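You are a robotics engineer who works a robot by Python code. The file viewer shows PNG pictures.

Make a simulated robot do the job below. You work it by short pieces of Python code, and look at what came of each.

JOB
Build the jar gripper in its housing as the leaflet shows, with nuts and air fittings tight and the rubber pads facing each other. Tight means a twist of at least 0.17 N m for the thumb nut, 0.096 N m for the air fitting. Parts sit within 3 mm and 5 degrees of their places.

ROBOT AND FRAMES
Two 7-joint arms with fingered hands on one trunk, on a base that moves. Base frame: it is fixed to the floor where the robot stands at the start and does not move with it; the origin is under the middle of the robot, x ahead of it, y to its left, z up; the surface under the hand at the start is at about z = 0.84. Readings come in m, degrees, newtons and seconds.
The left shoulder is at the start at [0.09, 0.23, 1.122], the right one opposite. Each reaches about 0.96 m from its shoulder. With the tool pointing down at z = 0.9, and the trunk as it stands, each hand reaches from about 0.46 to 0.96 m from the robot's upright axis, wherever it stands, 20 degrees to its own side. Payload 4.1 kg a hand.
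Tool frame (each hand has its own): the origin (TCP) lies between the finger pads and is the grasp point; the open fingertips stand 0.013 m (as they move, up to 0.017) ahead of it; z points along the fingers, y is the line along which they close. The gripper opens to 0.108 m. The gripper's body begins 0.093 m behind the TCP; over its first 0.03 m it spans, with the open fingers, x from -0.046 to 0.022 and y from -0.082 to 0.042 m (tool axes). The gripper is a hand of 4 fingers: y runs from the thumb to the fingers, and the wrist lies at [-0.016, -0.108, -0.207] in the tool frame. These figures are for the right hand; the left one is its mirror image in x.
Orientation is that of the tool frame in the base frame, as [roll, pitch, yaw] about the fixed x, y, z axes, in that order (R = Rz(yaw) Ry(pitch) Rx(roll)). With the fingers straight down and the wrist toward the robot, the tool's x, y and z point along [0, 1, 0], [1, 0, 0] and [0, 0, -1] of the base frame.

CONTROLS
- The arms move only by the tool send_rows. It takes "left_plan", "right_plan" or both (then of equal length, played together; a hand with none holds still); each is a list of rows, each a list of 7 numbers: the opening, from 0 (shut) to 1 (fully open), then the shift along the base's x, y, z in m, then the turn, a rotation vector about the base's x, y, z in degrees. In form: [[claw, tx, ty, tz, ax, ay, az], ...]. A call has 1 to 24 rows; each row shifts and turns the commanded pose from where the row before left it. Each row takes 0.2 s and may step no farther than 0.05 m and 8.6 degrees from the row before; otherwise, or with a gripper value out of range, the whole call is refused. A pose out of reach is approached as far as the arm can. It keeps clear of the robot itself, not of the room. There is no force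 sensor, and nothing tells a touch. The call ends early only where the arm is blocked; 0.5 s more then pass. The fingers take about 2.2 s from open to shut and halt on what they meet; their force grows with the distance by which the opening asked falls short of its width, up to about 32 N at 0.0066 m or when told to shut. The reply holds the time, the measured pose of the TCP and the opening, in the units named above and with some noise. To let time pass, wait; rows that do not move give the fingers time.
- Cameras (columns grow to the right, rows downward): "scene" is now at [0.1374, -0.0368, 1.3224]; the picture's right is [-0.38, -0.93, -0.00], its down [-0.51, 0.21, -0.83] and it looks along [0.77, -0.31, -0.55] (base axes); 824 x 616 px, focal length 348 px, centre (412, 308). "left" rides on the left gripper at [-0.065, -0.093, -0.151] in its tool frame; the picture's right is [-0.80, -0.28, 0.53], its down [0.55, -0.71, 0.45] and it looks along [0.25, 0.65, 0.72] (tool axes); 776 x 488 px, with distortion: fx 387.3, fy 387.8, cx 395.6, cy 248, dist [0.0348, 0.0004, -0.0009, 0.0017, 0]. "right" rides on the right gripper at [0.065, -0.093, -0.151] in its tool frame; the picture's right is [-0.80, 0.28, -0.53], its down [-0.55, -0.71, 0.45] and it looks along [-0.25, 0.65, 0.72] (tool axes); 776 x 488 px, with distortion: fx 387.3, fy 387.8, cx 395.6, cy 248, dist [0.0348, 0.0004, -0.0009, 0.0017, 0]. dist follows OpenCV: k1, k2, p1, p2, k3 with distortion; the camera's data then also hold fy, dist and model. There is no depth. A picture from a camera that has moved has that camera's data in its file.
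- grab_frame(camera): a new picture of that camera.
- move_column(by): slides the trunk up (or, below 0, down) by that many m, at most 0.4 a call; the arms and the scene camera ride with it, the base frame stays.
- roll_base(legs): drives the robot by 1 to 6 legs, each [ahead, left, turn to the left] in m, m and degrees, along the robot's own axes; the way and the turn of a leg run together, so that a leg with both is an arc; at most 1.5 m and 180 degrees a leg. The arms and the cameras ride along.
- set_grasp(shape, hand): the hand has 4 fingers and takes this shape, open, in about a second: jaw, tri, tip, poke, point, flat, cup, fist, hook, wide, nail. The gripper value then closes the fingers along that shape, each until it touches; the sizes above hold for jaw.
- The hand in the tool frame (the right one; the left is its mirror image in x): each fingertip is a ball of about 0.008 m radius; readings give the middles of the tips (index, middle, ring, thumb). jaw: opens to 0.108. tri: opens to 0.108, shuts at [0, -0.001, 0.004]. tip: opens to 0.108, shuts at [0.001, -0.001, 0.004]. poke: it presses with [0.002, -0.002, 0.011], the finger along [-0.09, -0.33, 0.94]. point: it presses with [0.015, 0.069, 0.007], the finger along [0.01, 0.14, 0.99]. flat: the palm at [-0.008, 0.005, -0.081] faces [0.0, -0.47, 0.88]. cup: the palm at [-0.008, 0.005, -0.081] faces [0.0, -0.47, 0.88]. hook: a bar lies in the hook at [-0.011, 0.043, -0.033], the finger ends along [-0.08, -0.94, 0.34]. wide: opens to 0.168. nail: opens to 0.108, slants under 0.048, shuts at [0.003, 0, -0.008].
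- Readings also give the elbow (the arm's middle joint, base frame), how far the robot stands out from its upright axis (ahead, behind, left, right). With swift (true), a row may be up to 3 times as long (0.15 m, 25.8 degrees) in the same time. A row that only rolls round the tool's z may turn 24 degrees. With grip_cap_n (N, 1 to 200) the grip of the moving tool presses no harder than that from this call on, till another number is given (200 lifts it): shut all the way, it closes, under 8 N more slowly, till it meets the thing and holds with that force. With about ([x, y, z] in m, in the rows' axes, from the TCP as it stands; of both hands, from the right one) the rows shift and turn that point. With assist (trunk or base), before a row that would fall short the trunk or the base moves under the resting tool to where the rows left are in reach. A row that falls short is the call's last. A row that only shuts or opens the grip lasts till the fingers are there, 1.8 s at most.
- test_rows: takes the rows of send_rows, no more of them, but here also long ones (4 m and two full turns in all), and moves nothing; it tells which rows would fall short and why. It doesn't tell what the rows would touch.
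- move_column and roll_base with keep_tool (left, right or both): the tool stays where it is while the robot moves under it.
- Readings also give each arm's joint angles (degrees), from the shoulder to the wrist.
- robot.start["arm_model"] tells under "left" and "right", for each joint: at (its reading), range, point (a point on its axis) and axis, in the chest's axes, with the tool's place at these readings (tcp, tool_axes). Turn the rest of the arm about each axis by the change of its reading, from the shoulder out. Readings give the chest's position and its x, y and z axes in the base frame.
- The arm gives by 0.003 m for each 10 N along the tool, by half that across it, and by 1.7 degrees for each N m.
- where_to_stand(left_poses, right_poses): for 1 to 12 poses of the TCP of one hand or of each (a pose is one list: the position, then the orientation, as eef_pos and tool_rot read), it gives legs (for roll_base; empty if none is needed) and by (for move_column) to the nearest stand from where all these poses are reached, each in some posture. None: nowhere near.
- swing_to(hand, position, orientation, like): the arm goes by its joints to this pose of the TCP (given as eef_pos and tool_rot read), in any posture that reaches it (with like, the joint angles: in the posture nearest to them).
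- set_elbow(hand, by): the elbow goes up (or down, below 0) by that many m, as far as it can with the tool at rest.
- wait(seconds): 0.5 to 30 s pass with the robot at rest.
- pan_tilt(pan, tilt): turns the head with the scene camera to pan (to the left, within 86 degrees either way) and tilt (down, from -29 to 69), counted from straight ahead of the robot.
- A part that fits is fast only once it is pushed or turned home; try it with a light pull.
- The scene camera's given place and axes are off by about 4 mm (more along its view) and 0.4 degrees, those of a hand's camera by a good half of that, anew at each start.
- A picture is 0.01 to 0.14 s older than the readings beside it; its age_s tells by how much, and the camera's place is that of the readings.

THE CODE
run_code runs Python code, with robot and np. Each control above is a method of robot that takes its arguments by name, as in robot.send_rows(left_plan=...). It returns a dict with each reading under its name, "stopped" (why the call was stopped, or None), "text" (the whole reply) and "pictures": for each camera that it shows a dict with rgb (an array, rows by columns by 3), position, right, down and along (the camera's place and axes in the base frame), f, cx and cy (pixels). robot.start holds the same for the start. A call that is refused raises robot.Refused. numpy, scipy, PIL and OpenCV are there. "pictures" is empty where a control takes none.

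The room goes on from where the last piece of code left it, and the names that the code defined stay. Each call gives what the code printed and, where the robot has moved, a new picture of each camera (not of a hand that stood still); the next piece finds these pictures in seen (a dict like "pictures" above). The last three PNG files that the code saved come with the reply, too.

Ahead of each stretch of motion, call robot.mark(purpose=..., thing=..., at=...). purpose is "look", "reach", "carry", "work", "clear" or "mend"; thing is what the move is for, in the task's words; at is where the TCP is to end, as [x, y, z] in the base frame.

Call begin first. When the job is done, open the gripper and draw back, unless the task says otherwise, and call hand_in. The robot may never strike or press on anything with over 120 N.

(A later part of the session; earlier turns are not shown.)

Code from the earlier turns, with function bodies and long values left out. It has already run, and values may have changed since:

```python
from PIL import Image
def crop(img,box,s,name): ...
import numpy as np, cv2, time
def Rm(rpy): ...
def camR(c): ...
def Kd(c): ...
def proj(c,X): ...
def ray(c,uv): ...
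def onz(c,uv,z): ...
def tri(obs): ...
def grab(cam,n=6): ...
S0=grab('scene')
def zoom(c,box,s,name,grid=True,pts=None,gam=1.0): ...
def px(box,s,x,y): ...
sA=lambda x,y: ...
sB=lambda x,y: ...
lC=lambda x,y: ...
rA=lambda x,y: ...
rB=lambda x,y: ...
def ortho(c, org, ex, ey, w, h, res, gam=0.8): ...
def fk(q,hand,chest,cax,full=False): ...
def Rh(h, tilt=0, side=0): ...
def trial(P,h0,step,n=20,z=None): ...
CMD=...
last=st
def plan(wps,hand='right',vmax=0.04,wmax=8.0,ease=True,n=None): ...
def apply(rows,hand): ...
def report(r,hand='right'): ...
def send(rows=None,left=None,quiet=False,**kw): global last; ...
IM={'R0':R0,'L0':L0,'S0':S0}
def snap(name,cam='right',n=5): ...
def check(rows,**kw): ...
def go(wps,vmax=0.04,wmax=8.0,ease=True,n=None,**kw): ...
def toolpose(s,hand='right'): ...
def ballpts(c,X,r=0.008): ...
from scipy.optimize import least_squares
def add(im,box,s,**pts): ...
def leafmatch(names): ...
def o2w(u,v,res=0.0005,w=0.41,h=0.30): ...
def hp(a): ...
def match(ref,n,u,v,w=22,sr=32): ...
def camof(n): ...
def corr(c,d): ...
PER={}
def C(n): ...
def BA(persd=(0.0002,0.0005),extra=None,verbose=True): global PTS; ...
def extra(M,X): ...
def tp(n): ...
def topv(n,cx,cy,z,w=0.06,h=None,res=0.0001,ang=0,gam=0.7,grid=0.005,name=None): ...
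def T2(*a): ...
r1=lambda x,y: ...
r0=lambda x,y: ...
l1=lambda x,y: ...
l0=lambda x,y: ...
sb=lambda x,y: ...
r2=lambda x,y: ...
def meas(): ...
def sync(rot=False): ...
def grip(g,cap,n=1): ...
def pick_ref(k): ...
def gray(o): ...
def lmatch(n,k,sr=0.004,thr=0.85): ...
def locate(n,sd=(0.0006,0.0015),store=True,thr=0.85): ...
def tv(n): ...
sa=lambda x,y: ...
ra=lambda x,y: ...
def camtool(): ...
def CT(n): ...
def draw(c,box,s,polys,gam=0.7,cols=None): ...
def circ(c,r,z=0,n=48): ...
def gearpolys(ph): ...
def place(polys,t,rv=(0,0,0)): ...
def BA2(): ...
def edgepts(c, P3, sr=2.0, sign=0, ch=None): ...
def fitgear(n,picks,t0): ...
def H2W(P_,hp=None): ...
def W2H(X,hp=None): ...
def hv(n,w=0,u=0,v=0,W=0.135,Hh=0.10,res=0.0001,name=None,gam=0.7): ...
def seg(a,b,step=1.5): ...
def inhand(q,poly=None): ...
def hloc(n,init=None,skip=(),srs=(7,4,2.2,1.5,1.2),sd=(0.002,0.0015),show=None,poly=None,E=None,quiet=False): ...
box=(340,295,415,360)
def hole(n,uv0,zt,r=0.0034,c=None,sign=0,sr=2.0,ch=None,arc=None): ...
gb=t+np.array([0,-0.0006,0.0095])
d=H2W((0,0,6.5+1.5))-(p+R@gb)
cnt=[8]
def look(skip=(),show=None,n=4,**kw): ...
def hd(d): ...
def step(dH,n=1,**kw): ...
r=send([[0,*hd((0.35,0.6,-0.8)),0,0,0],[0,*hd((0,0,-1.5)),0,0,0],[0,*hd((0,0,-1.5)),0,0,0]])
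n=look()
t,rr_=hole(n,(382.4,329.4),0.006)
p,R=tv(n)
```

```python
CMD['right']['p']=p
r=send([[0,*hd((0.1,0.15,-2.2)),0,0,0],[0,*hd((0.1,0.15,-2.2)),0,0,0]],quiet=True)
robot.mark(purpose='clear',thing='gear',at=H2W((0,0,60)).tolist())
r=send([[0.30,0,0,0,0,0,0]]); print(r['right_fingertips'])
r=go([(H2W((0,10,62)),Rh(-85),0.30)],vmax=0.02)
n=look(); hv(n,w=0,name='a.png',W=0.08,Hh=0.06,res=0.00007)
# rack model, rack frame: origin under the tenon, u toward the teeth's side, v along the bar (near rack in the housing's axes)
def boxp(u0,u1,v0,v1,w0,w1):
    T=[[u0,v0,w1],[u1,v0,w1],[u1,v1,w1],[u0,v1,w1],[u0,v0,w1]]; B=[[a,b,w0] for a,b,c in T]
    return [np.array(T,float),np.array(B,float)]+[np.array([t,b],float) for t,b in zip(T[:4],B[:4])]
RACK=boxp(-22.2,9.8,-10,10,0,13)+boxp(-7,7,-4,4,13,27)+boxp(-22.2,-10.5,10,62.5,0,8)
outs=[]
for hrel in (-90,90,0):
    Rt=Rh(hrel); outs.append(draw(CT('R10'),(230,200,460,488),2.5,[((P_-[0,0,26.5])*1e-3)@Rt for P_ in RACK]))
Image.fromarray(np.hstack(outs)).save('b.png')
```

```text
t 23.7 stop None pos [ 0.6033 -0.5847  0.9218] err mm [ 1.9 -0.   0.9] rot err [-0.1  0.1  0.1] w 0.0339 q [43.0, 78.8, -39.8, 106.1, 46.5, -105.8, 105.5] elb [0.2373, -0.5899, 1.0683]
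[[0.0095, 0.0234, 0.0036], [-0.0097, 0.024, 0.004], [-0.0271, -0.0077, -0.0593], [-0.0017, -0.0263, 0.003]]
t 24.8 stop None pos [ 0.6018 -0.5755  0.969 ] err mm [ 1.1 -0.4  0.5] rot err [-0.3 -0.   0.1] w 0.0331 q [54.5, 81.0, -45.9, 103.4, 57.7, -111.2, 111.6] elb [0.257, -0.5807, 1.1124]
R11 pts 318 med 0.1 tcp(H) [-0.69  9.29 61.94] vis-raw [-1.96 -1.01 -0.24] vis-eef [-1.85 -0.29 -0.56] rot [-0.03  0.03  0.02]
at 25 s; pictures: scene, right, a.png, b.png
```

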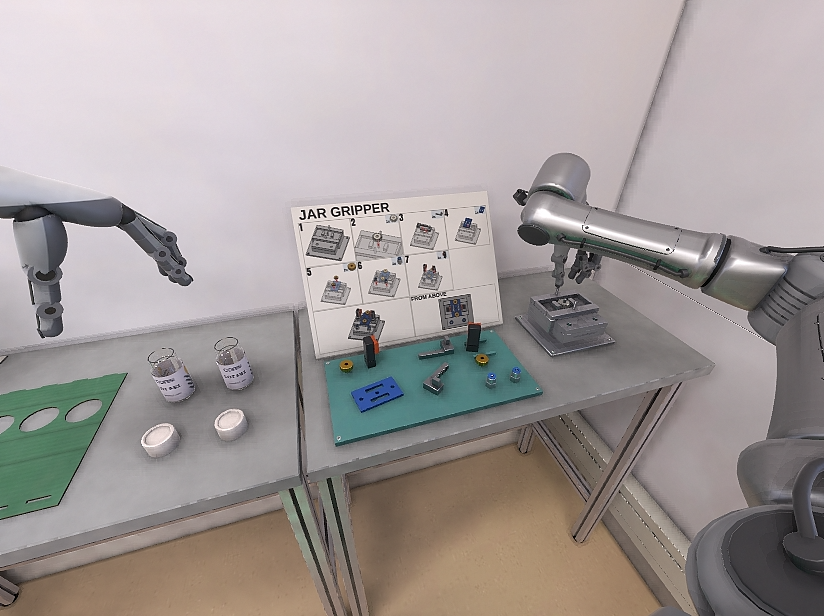

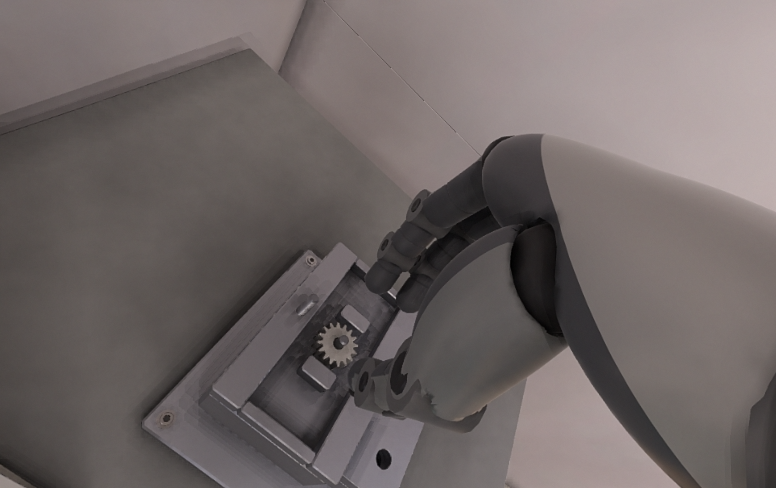

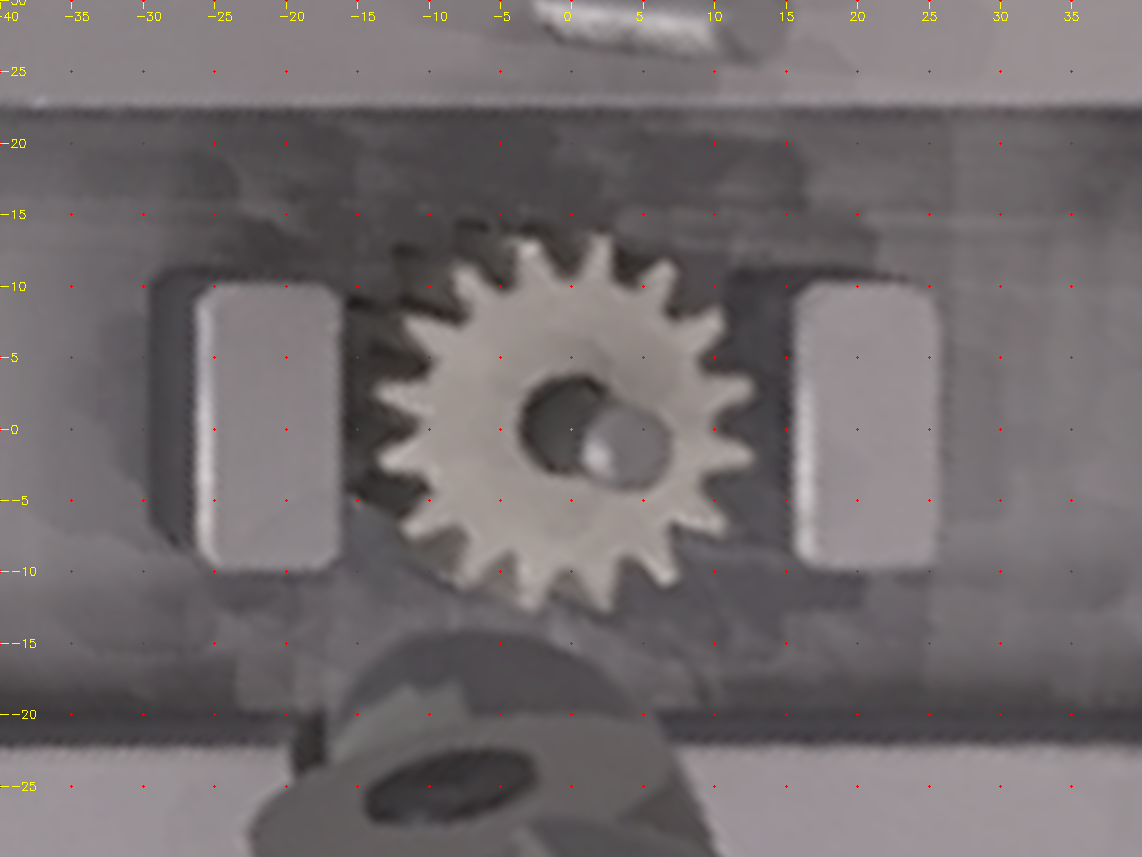

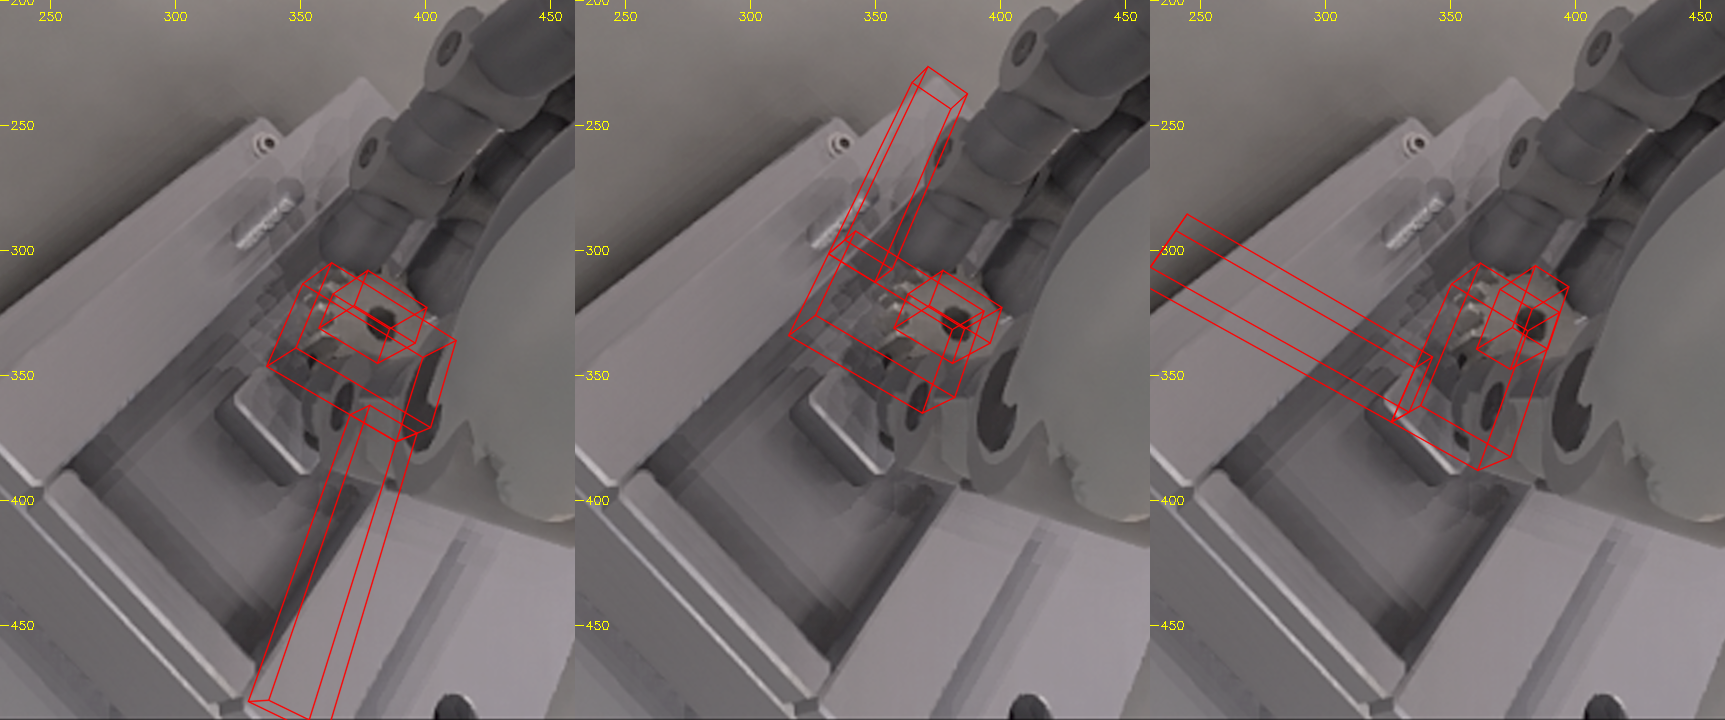

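```python
MATZ=0.8510
def P2W(P_,pose):
    x,y,z,a=pose; return H2W(P_,dict(x=x,y=y,z=z,a=a))
def rackE(b=13,bar=8,top=27,u0=-22.2,L=62.5):
    return dict(blk=[(u0,-10,b),(9.8,-10,b),(9.8,10,b),(u0,10,b),(u0,-10,b)],ten=[(-7,-4,top),(7,-4,top),(7,4,top),(-7,4,top),(-7,-4,top)],bar=[(u0,10,bar),(u0,L,bar),(-13.9,L,bar)],bot=[(u0,L,0),(u0,-10,0),(9.8,-10,0),(9.8,10,0)],tb=[(-7,-4,b),(7,-4,b),(7,4,b),(-7,4,b),(-7,-4,b)])
rk1=[0.6145,-0.3065,MATZ,-7.6]; rk2=[0.5195,-0.2370,MATZ,-7.6-142.5]
def showrack(n,pose,s=7,m=45):
    q=proj(C(n),P2W((-10,20,10),pose)); k=m*0.35/np.linalg.norm(C(n)['position']-pose[:3]); s=600/(2*k)
    o=draw(C(n),(q[0]-k*1.4,q[1]-k,q[0]+k*1.4,q[1]+k),s,[P2W(v,pose) for v in rackE().values()]); return cv2.resize(o,(840,600))
def fitpart(names,edges,pose,srs=(3,2,1.2),free=(0,1,3),poly=None):
    pose=np.array(pose,float); sc=np.array([1e-3,1e-3,1e-3,1])[list(free)]
    for sr in srs:
        D=[]
        for n in names:
            c=C(n)
            for P_ in edges(n) if callable(edges) else edges:
                W=P2W(P_,pose); q0=proj(c,W); q,nr,g=edgepts(c,W,sr); ok=(q0[:,0]>4)&(q0[:,0]<771)&(q0[:,1]>4)&(q0[:,1]<483)&(g>2)
                if n[0]=='R': ok&=~inhand(q0,poly)
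                D.append((c,P_[ok],q[ok],nr[ok]))
        def f(x):
            p=pose.copy(); p[list(free)]+=x*sc
            return np.concatenate([((proj(c,P2W(P_,p))-q)*nr).sum(1) for c,P_,q,nr in D if len(P_)])
        s=least_squares(f,np.zeros(len(free)),loss='cauchy',f_scale=max(0.3,sr/4)); pose[list(free)]+=s.x*sc
    print('fit',pose,'med',np.median(np.abs(s.fun)).round(2),len(s.fun)); return pose
def polyseg(pl,trim=1.0):
    out=[]
    for a,b in zip(pl[:-1],pl[1:]):
        a=np.array(a,float);b=np.array(b,float);d=(b-a)/np.linalg.norm(b-a); out.append(seg(a+d*trim,b-d*trim,1.0))
    return out
E_=rackE(b=12.4,bar=7.6,top=26.6); ED=polyseg(E_['blk'])+polyseg(E_['ten'])+polyseg(E_['bar'])
rk1=fitpart(['R1','R0','L1','L0'],ED,rk1); rk2=fitpart(['R1','R0','L1'],ED,rk2)
Image.fromarray(np.vstack([np.hstack([showrack(n,rk1),showrack(n,rk2)]) for n in ['R1','L1']])).save('a.png')
```

```text
fit [ 0.6152 -0.3063  0.851  -8.1648] med 0.2 615
fit [   0.5177   -0.2379    0.851  -148.4568] med 0.36 492
at 25 s; pictures: a.png
```

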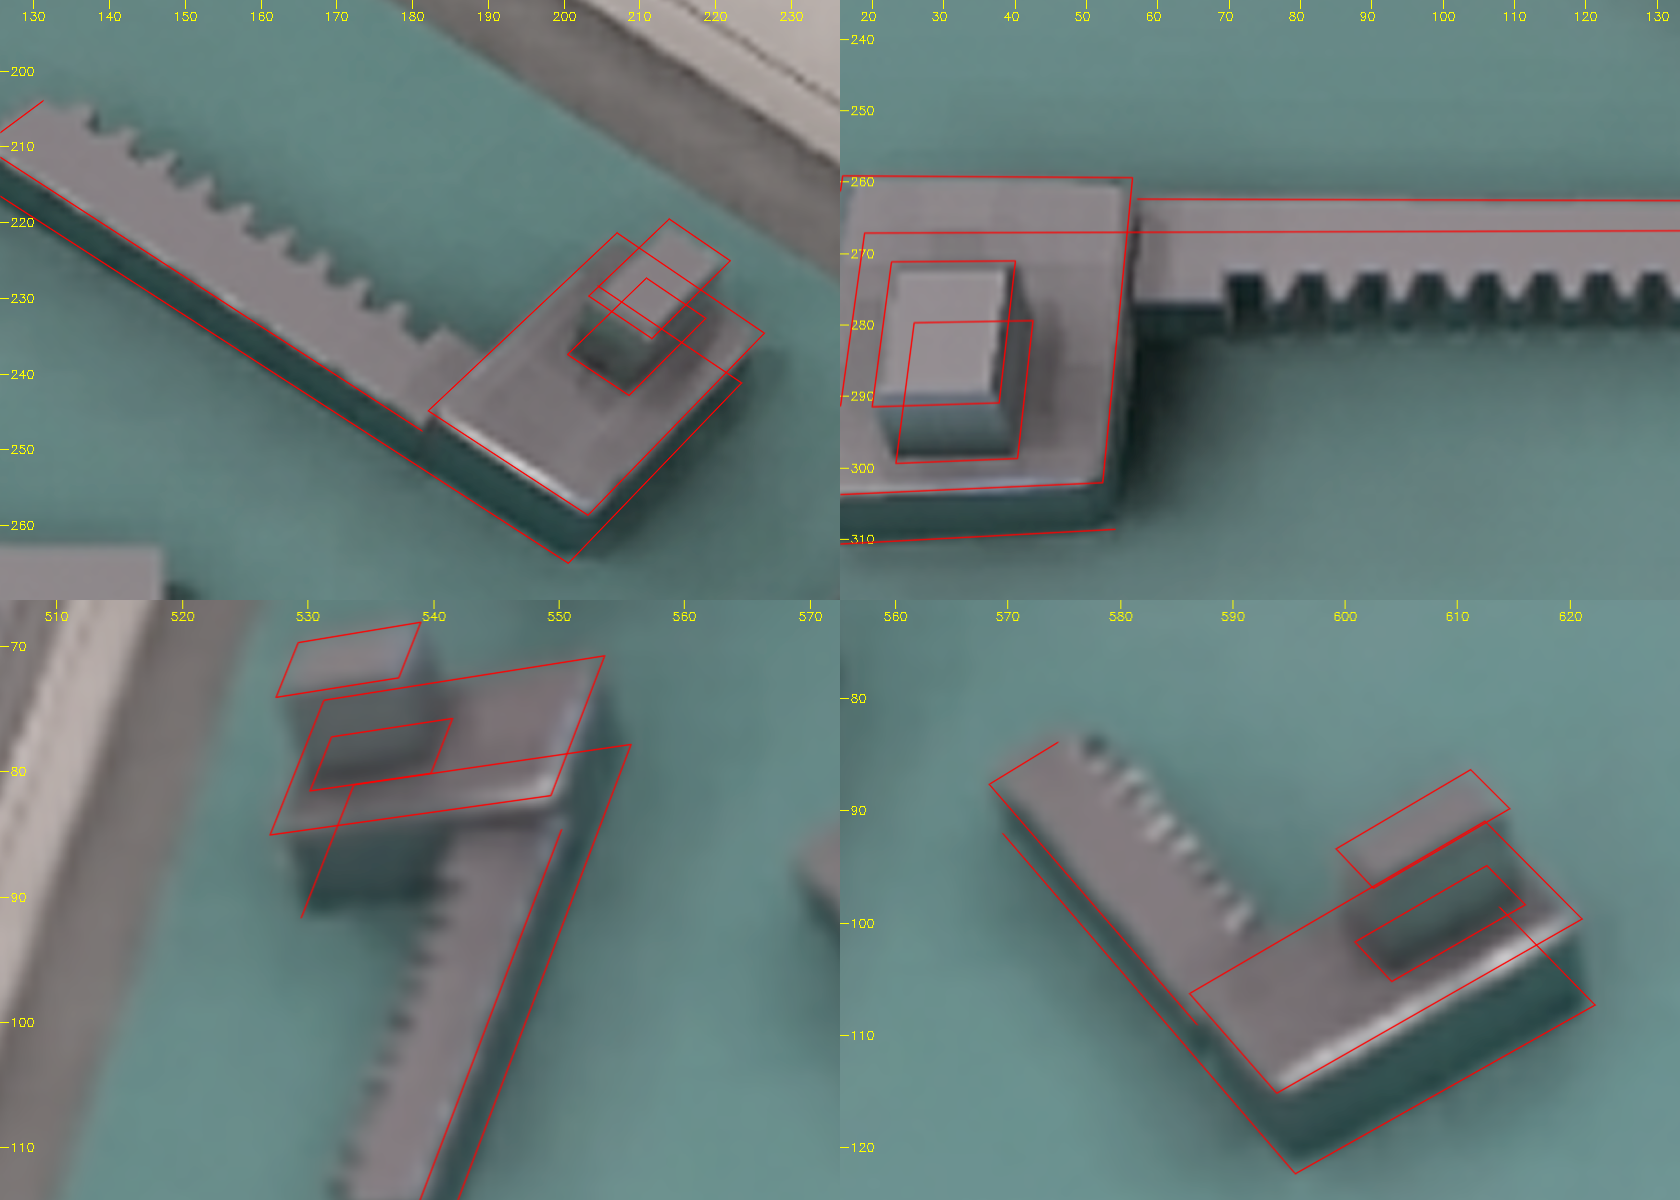

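```python
print('jaw2 top',T2(r1(989,484),r0(826,487),l1(583,76)),T2(r1(1058,575),r0(885,569),l1(603,80)),T2(r1(1046,460),r0(893,475),l1(517,140)))
print('jaw2 pad',T2(r1(1140,533),r0(982,545)),T2(r1(1076,444),r0(927,463),l1(481,148)))
a=topv('R1',0.605,-0.365,0.897,0.06,res=0.0001); b=topv('L1',0.605,-0.365,0.897,0.06,res=0.0001); c_=topv('R0',0.605,-0.365,0.897,0.06,res=0.0001)
d=topv('R2',0.62,-0.15,0.897,0.06,res=0.0001); e=topv('L1',0.62,-0.15,0.897,0.06,res=0.0001); f=topv('L0',0.62,-0.15,0.897,0.06,res=0.0001)
Image.fromarray(np.vstack([np.hstack([a,b,c_]),np.hstack([d,e,f])])).save('a.png')
```

```text
jaw2 top (array([ 0.5816, -0.3433,  0.9238]), [array([1.4, 3. ]), array([-2.1, -0.7]), array([-1.7,  0.2])]) (array([ 0.5808, -0.3612,  0.9085]), [array([-0.3,  0.2]), array([-0.2,  0.3]), array([-0.5, -0.1])]) (array([ 0.6019, -0.3483,  0.909 ]), [array([-0.6,  1.2]), array([-0.5,  0.3]), array([-1.2, -0.2])])
jaw2 pad (array([ 0.5994, -0.3719,  0.9078]), [array([ 0.2, -0.4]), array([-0.2,  0.3])]) (array([ 0.611 , -0.3514,  0.9073]), [array([-0.5, -0.1]), array([0.2, 0.2]), array([-0.1, -0.1])])
at 25 s; pictures: a.png
```

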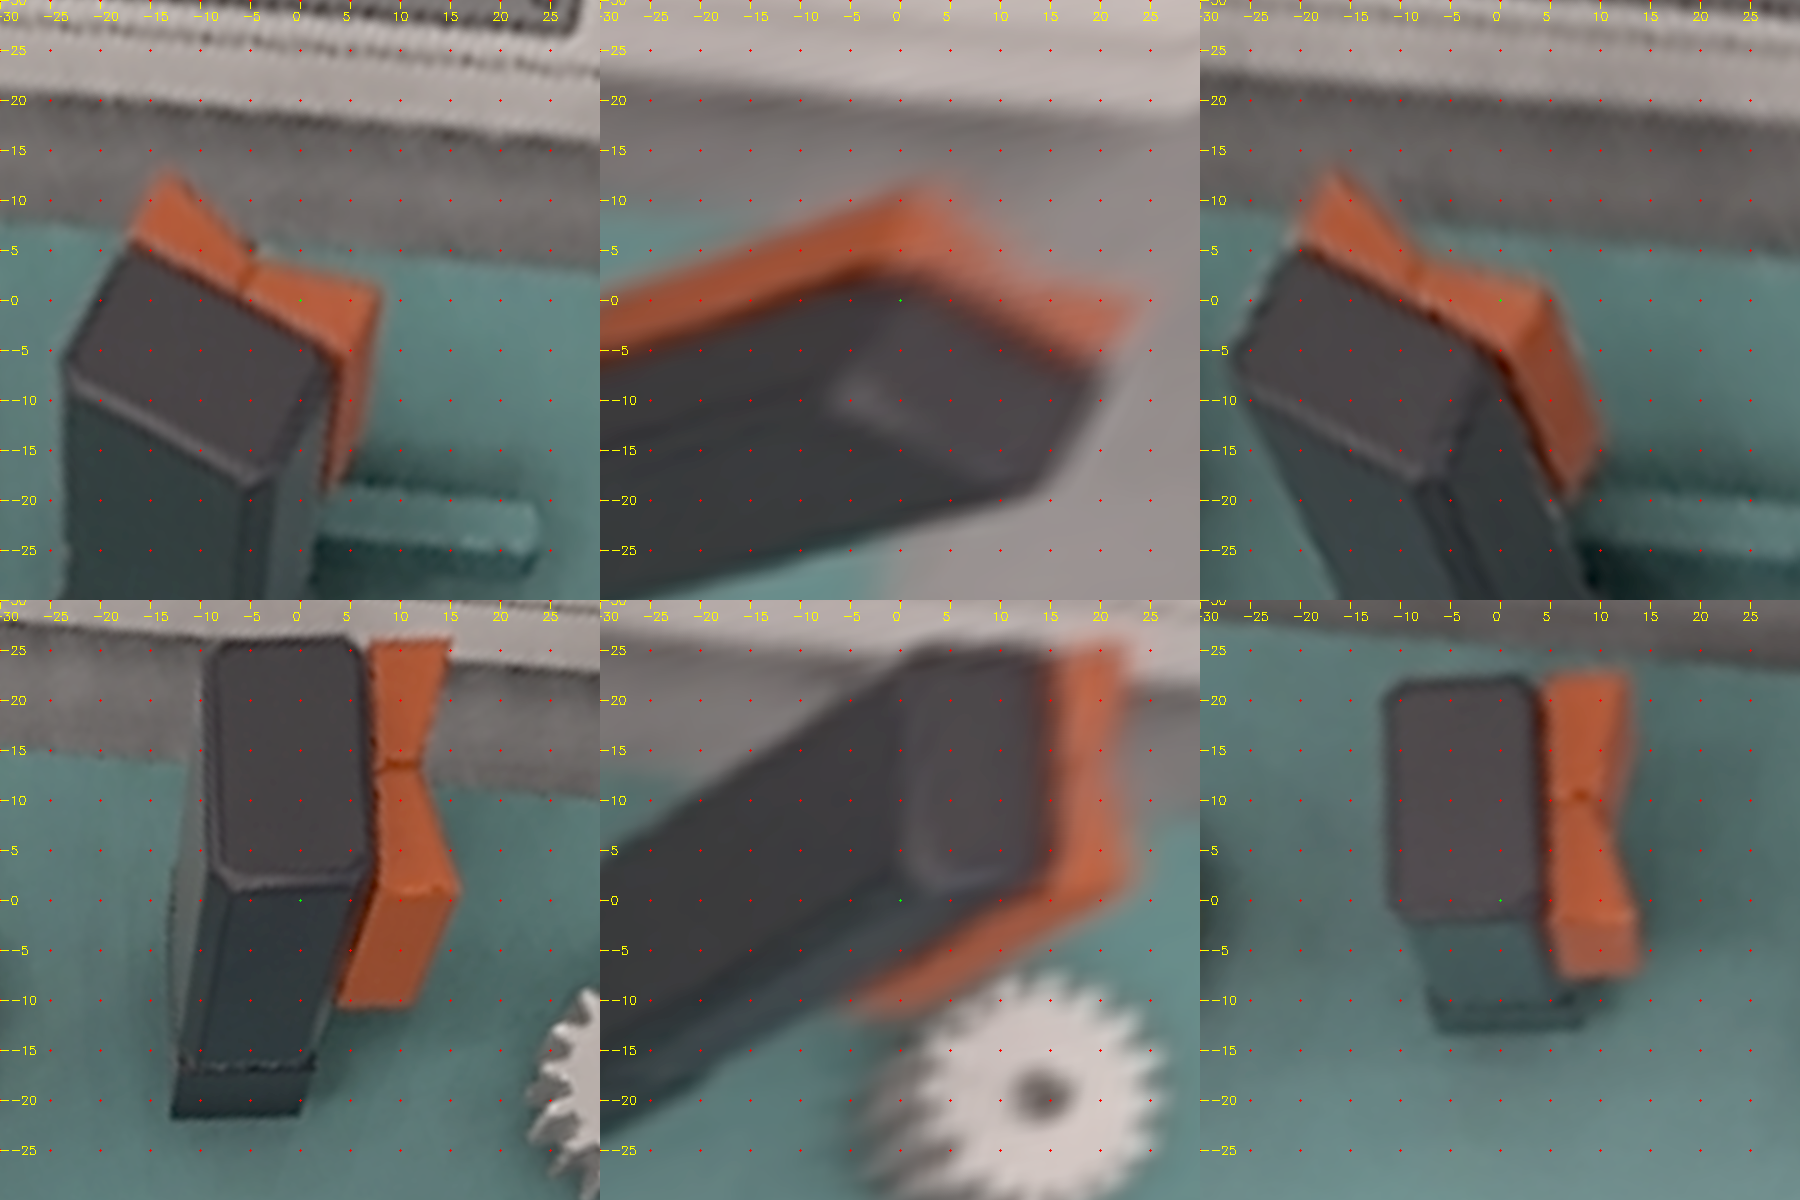

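```python
PER['S6']=np.zeros(6)
p,R=tv('R6')
for nm,a,b in [('idx dip',(561.4,261.7),(377,260.6)),('idx pip',(561.4,248.3),(409.5,218.5)),('th ip',(578.5,269.5),(367.2,361.7)),('th mcp',(584.5,256.5),(398,365))]:
    X,e=tri([(C('S6'),a),(C('R6'),b)]); print(nm,(R.T@(X-p)*1e3).round(1),e)
PER['S1']=np.zeros(6)
snap('S11','scene',2); p,R=tv('R11')
g=[np.array([[0,y,z] for z in (-0.06,0.02)])@R.T+p for y in np.arange(-0.06,0.061,0.02)]+[np.array([[0,y,z] for y in (-0.06,0.06)])@R.T+p for z in np.arange(-0.06,0.021,0.02)]
Image.fromarray(draw(C('S11'),(530,215,630,305),10,g)).save('a.png')
zoom(S0,(600,60,800,240),5,'b.png');
```

```text
idx dip [ 19.7  19.4 -11.4] [array([0.2, 0.1]), array([-0.3, -0.8])]
idx pip [ 21.7  28.5 -37.3] [array([0.3, 0.2]), array([-0.4, -1.8])]
th ip [  9.7 -30.1 -18.5] [array([0.2, 0. ]), array([-0.4, -0.7])]
th mcp [ 13.6 -42.2 -52.3] [array([0.2, 0. ]), array([-0.7, -0.9])]
at 25 s; pictures: a.png, b.png
```

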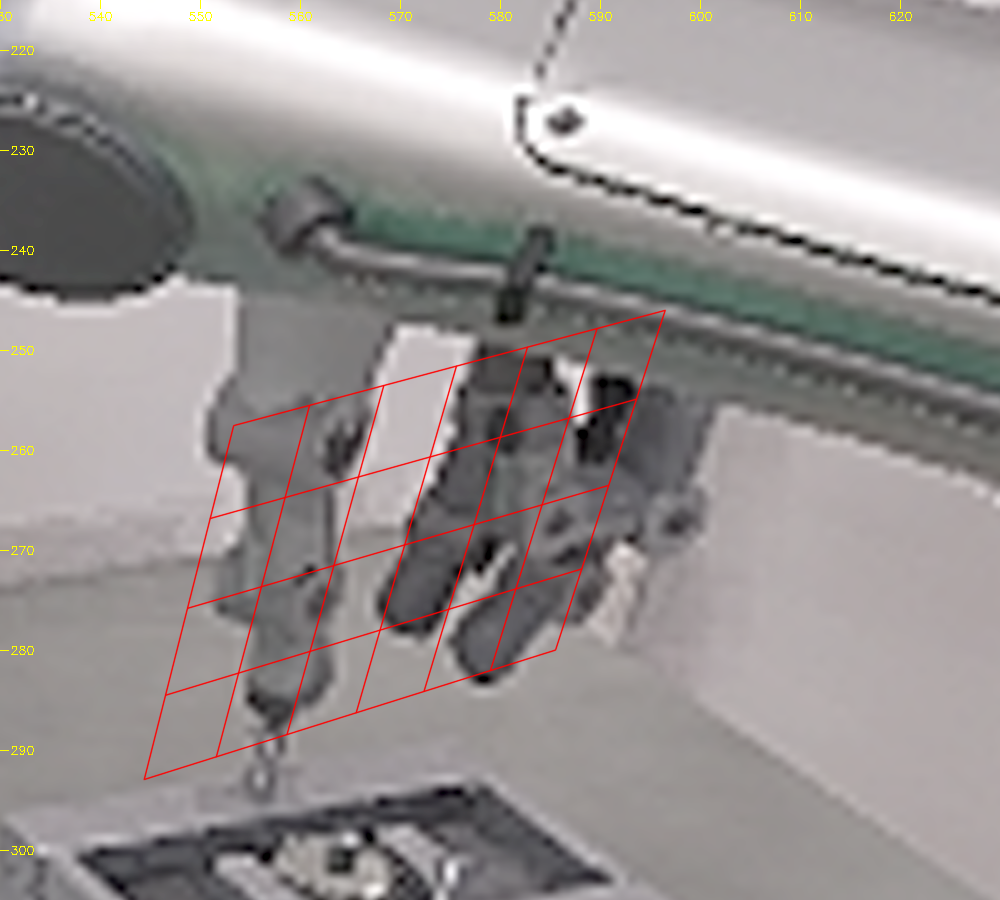

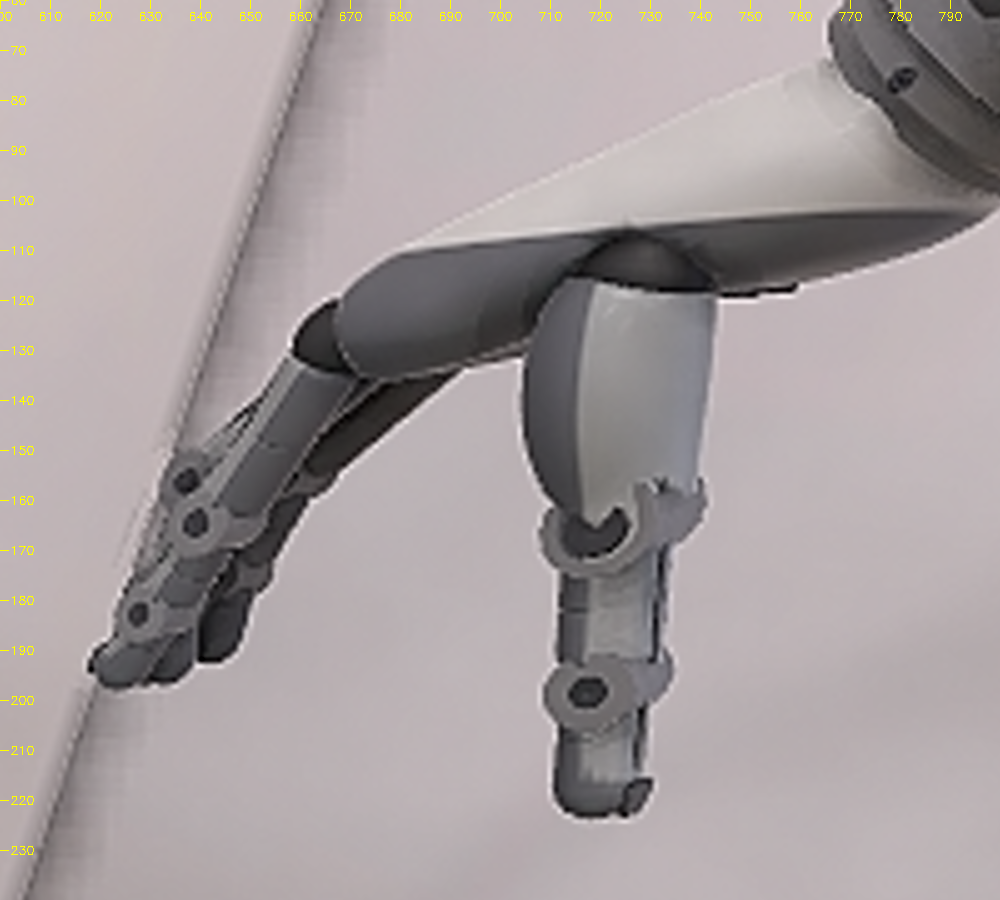

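```python
CMD['right']['p']=np.array(last['right_eef_pos'])*0.5+CMD['right']['p']*0.5
robot.mark(purpose='reach',thing='first rack',at=[0.6152,-0.3063,0.877])
def shape(s):
    global last
    r=robot.set_grasp(shape=s,hand='right'); last=r; CMD['right']['g']=1.0; print(r['right_shape'],r['right_grip_width'],r['right_fingertips'],r['right_eef_pos']); return r
shape('tip')
R=Rh(-8.2); T=np.array([0.6152,-0.3063,0.877])
r=go([((0.607,-0.45,0.975),Rh(-45),0.6),((0.613,-0.32,0.96),R,0.35),(T+[0,0,0.035],R,0.28)]); print(r['right_fingertips'])
def lookm(n=4):
    cnt[0]+=1; nme='R%d'%cnt[0]; snap(nme,n=n); locate(nme,sd=(0.0015,0.0012),store=False); print('tcp',tv(nme)[0],'vis-eef',((tv(nme)[0]-last['right_eef_pos'])*1e3).round(2)); return nme
n=lookm(); p,R_=tv(n)
o=draw(C(n),(200,200,480,440),5,[P2W(v,rk1) for v in rackE().values()]+[np.array([p+R_@np.array(f),p+R_@(np.array(f)+[0,0,p[2]-0.877])]) for f in np.array(r['right_fingertips'])[[0,3]]]); Image.fromarray(o).save('a.png')
```

```text
tip 0.1014 [[0.0008, 0.0598, 0.0029], [-0.0106, -0.004, -0.0491], [-0.0271, -0.0077, -0.0593], [-0.0078, -0.0607, 0.0017]] [0.6019, -0.5754, 0.969]
t 29.4 stop None pos [ 0.6167 -0.304   0.911 ] err mm [ 1.5  2.3 -1. ] rot err [ 0.2  0.1 -0.3] w 0.0314 q [52.9, 73.6, -51.8, 128.0, 49.8, -80.4, 75.7] elb [0.2882, -0.5646, 1.0794]
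[[0.0003, 0.0233, 0.0038], [-0.0092, -0.0039, -0.0513], [-0.0271, -0.0077, -0.0593], [-0.0008, -0.0243, 0.0034]]
R12 n 11 ['h_fl'] rms 0.25 tcp raw [ 0.6169 -0.3053  0.9104] vis-raw mm [-0.19  0.37  0.89] rot [-0.05 -0.09  0.04]
tcp [ 0.6167 -0.3049  0.9113] vis-eef [-0.   -0.89  0.28]
at 29 s; pictures: scene, right, a.png
```

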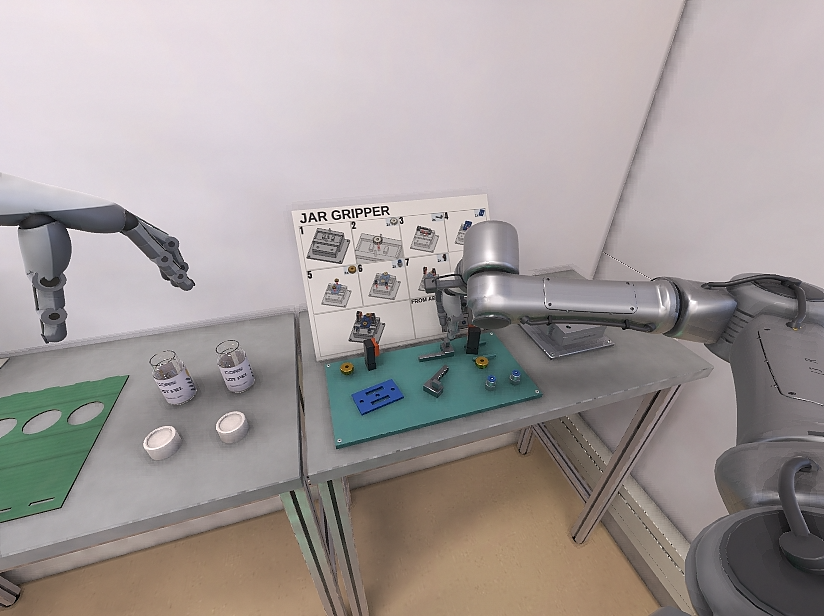

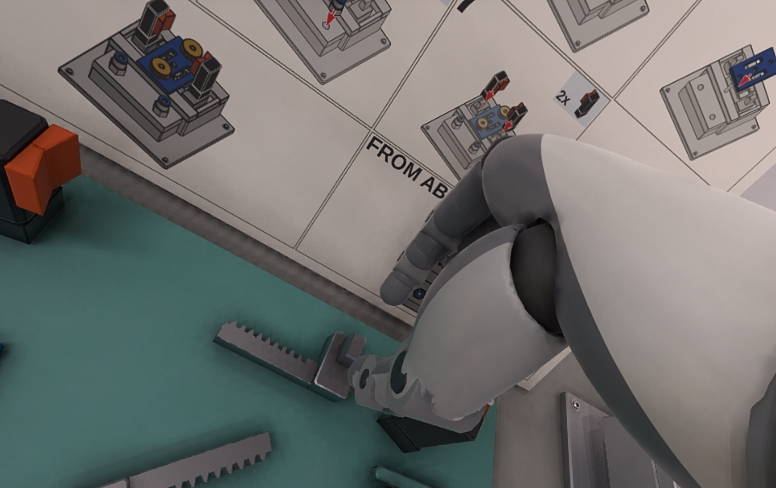

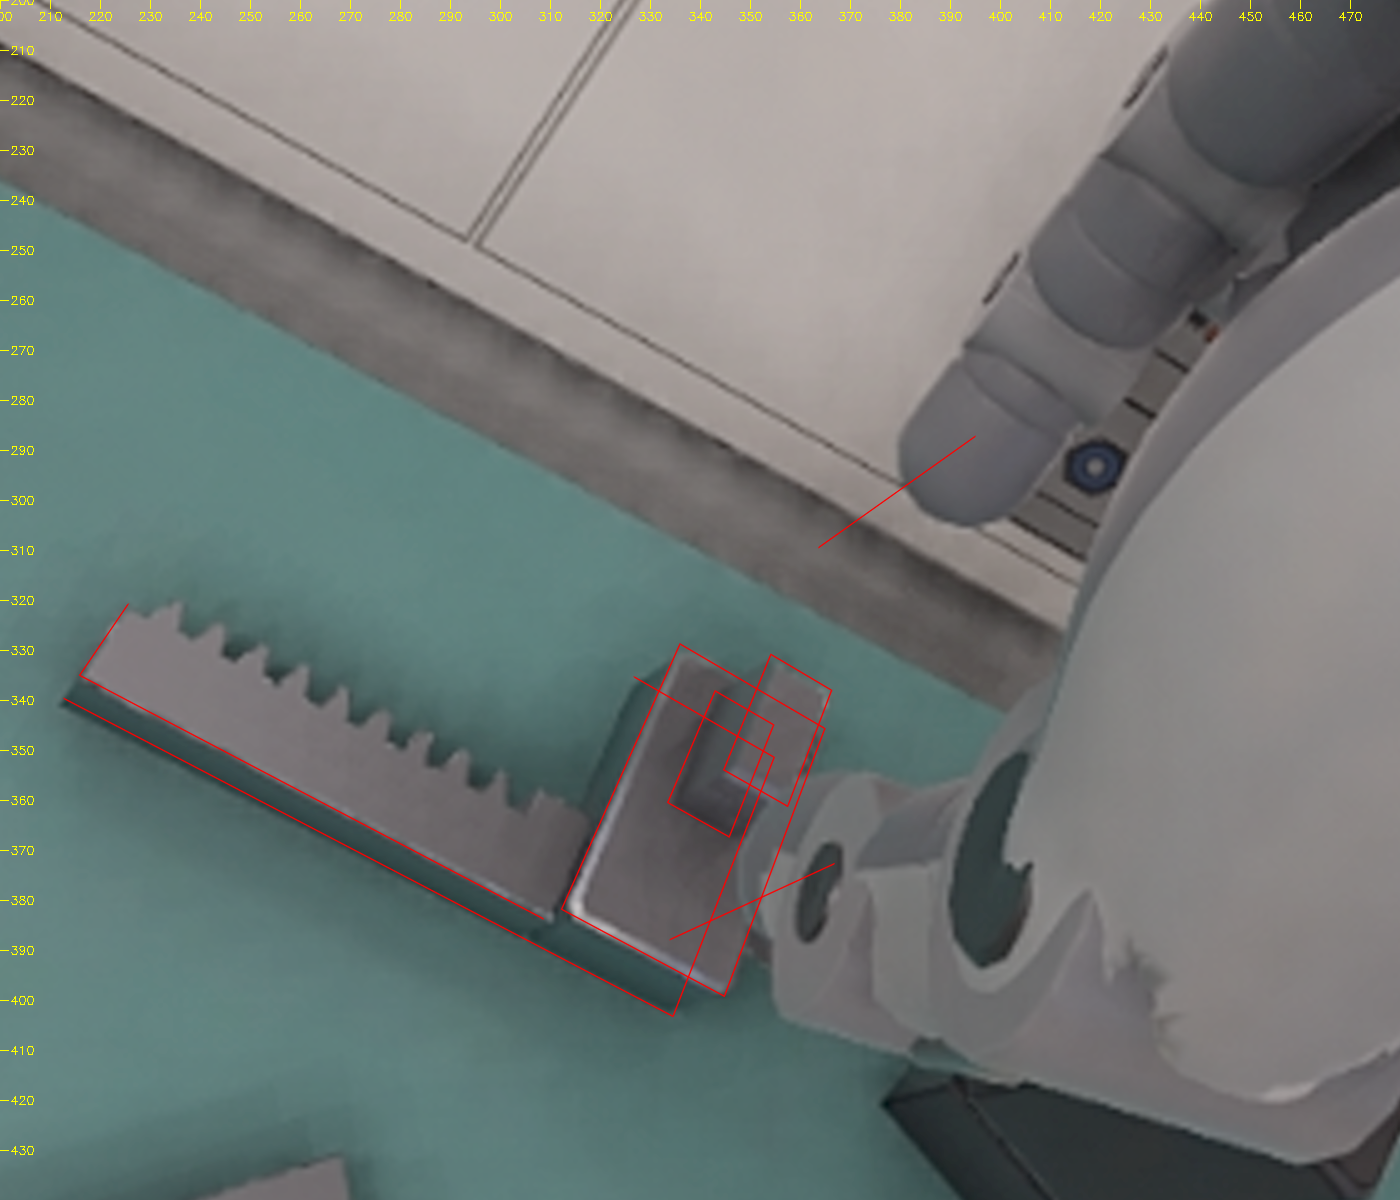

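```python
CMD['right']['p']=p
r=go([(T+[0,0,0.012],None,0.27),(T+[0,0,0.0002],None,0.25)],vmax=0.012)
r=grip(0,14)
n=lookm(); p,R_=tv(n)
o=draw(C(n),(230,250,450,420),6,[P2W(v,rk1) for v in rackE().values()]); Image.fromarray(o).save('a.png')
```

```text
t 30.8 stop None pos [ 0.6151 -0.3064  0.8764] err mm [-0.1 -0.1 -0.8] rot err [0.1 0.2 0.1] w 0.0264 q [49.1, 72.7, -53.2, 127.4, 45.3, -77.7, 75.9] elb [0.2771, -0.5693, 1.0583]
t 31.9 stop None pos [ 0.6153 -0.3085  0.8771] err mm [ 0.1 -2.2 -0.1] rot err [0.2 0.2 0.1] w 0.0095 q [49.3, 72.8, -53.1, 127.4, 45.5, -77.8, 75.8] elb [0.2782, -0.5679, 1.0599]
[[0.0011, 0.0125, 0.0039], [-0.0098, -0.0035, -0.0547], [-0.0271, -0.0067, -0.0633], [-0.0008, -0.0135, 0.0022]]
R13 n 8 [] rms 0.22 tcp raw [ 0.614  -0.3072  0.8782] vis-raw mm [ 0.39 -0.1   0.1 ] rot [ 0.   -0.11 -0.01]
tcp [ 0.6144 -0.3073  0.8783] vis-eef [-0.94  1.2   1.16]
at 32 s; pictures: scene, right, a.png
```

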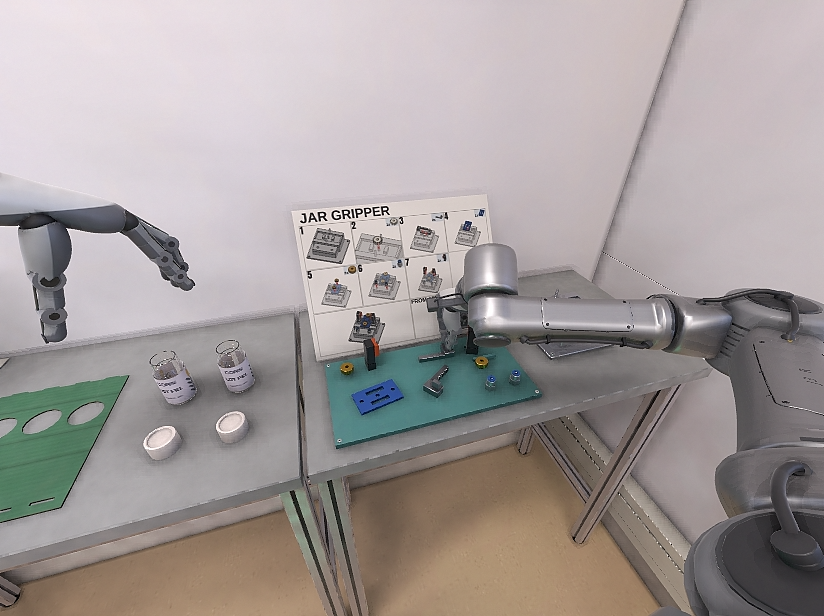

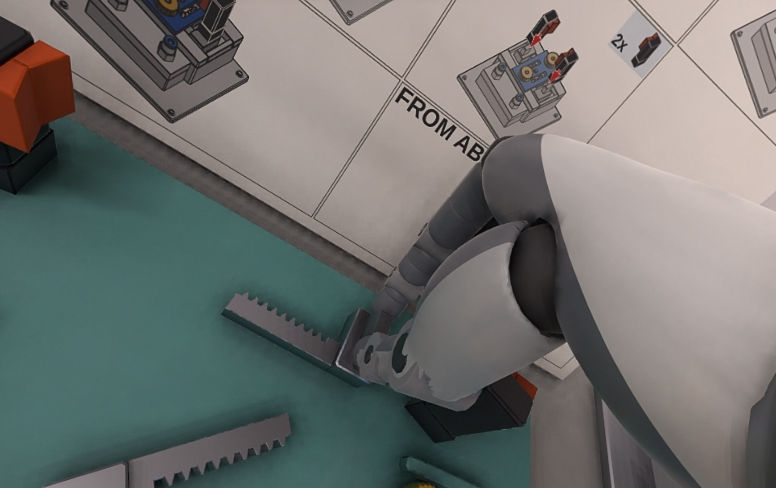

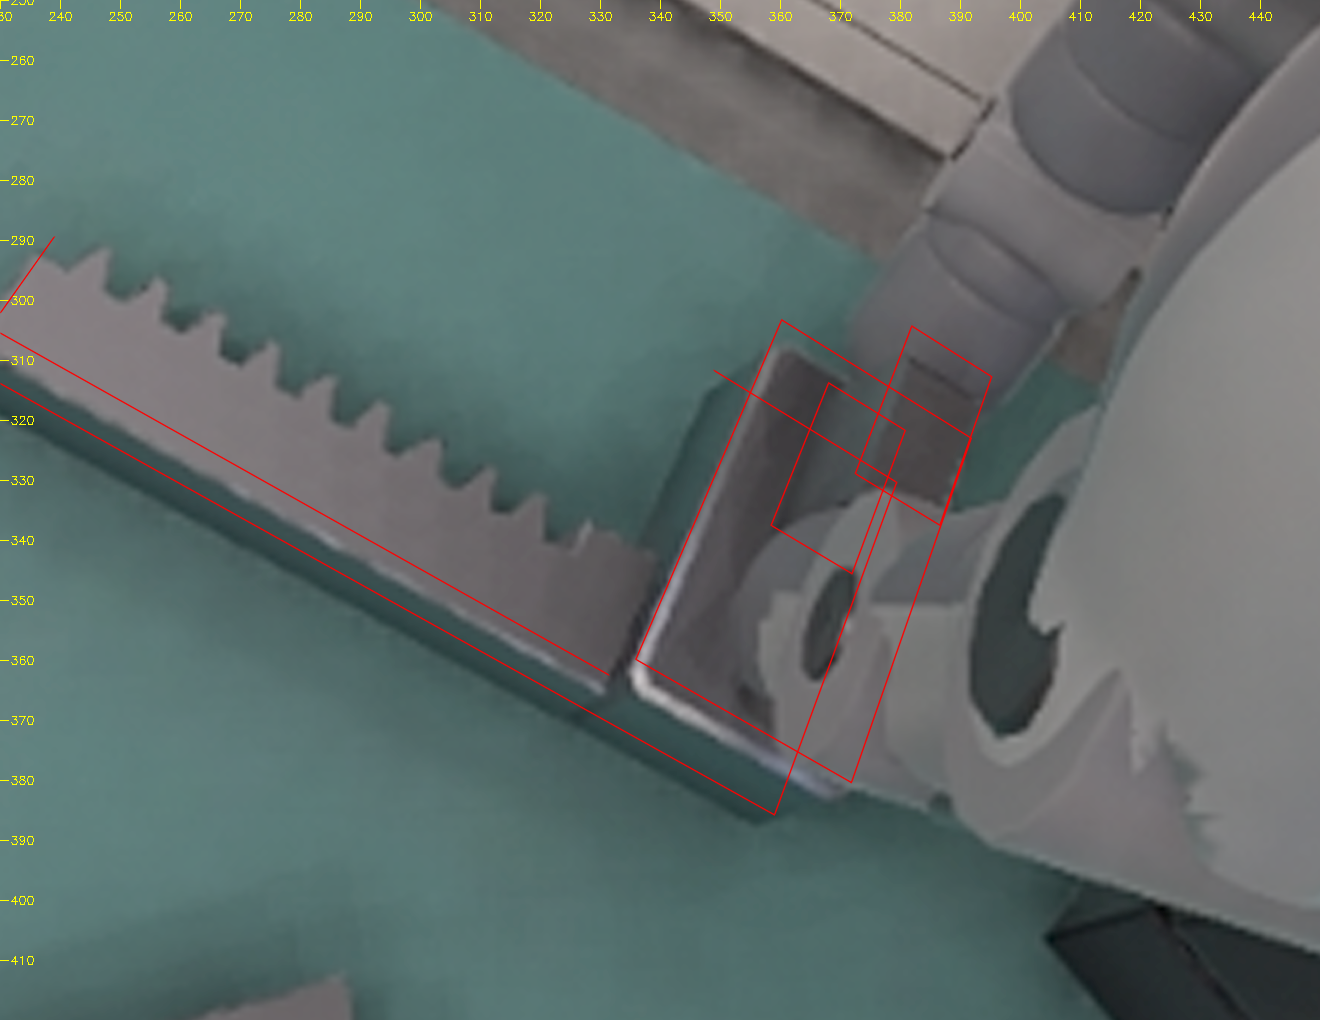

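```python
hv_=lambda n,pose,w,name=None,W=0.09,Hh=0.05,u=-6,v=26,res=0.00007: topv(n,*P2W((u,v,w),pose),W,Hh,res=res,ang=pose[3],name=name)
rk1b=fitpart([n],polyseg(E_['bar'])+polyseg(E_['blk'])[2:],np.array(rk1)+[-0.002,0.0003,0,0])
Image.fromarray(np.vstack([hv_(n,rk1b,7.6),hv_(n,rk1b,0.3)])).save('a.png')
nG=n; CMD['right']['p']=p
robot.mark(purpose='carry',thing='first rack',at=H2W((0,-40,16.6)).tolist())
r=go([(p+[0,0,0.012],None,0),(p+[0,0,0.04],None,0)],vmax=0.012); print(r['right_fingertips'])
n=lookm()
Image.fromarray(np.vstack([zoom(IM[nG],(200,270,420,400),5,None,gam=0.7),zoom(IM[n],(200,270,420,400),5,None,gam=0.7)])).save('b.png')
```

```text
fit [ 0.6138 -0.3059  0.851  -8.0029] med 0.11 65
t 33.4 stop None pos [ 0.6135 -0.309   0.9186] err mm [-0.9 -1.7  0.3] rot err [0.2 0.2 0.1] w 0.0077 q [52.8, 74.5, -50.5, 128.4, 51.2, -80.5, 74.6] elb [0.2801, -0.5681, 1.0832]
[[0.0018, 0.0104, 0.0042], [-0.0093, -0.0025, -0.0636], [-0.0273, -0.0048, -0.07], [-0.0008, -0.0135, 0.0022]]
R14 n 11 ['h_fl'] rms 0.19 tcp raw [ 0.6135 -0.3065  0.9183] vis-raw mm [ 0.74 -1.83  0.92] rot [ 0.01 -0.06 -0.05]
tcp [ 0.6142 -0.3083  0.9193] vis-eef [0.7  0.7  0.66]
at 33 s; pictures: scene, right, a.png, b.png
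```

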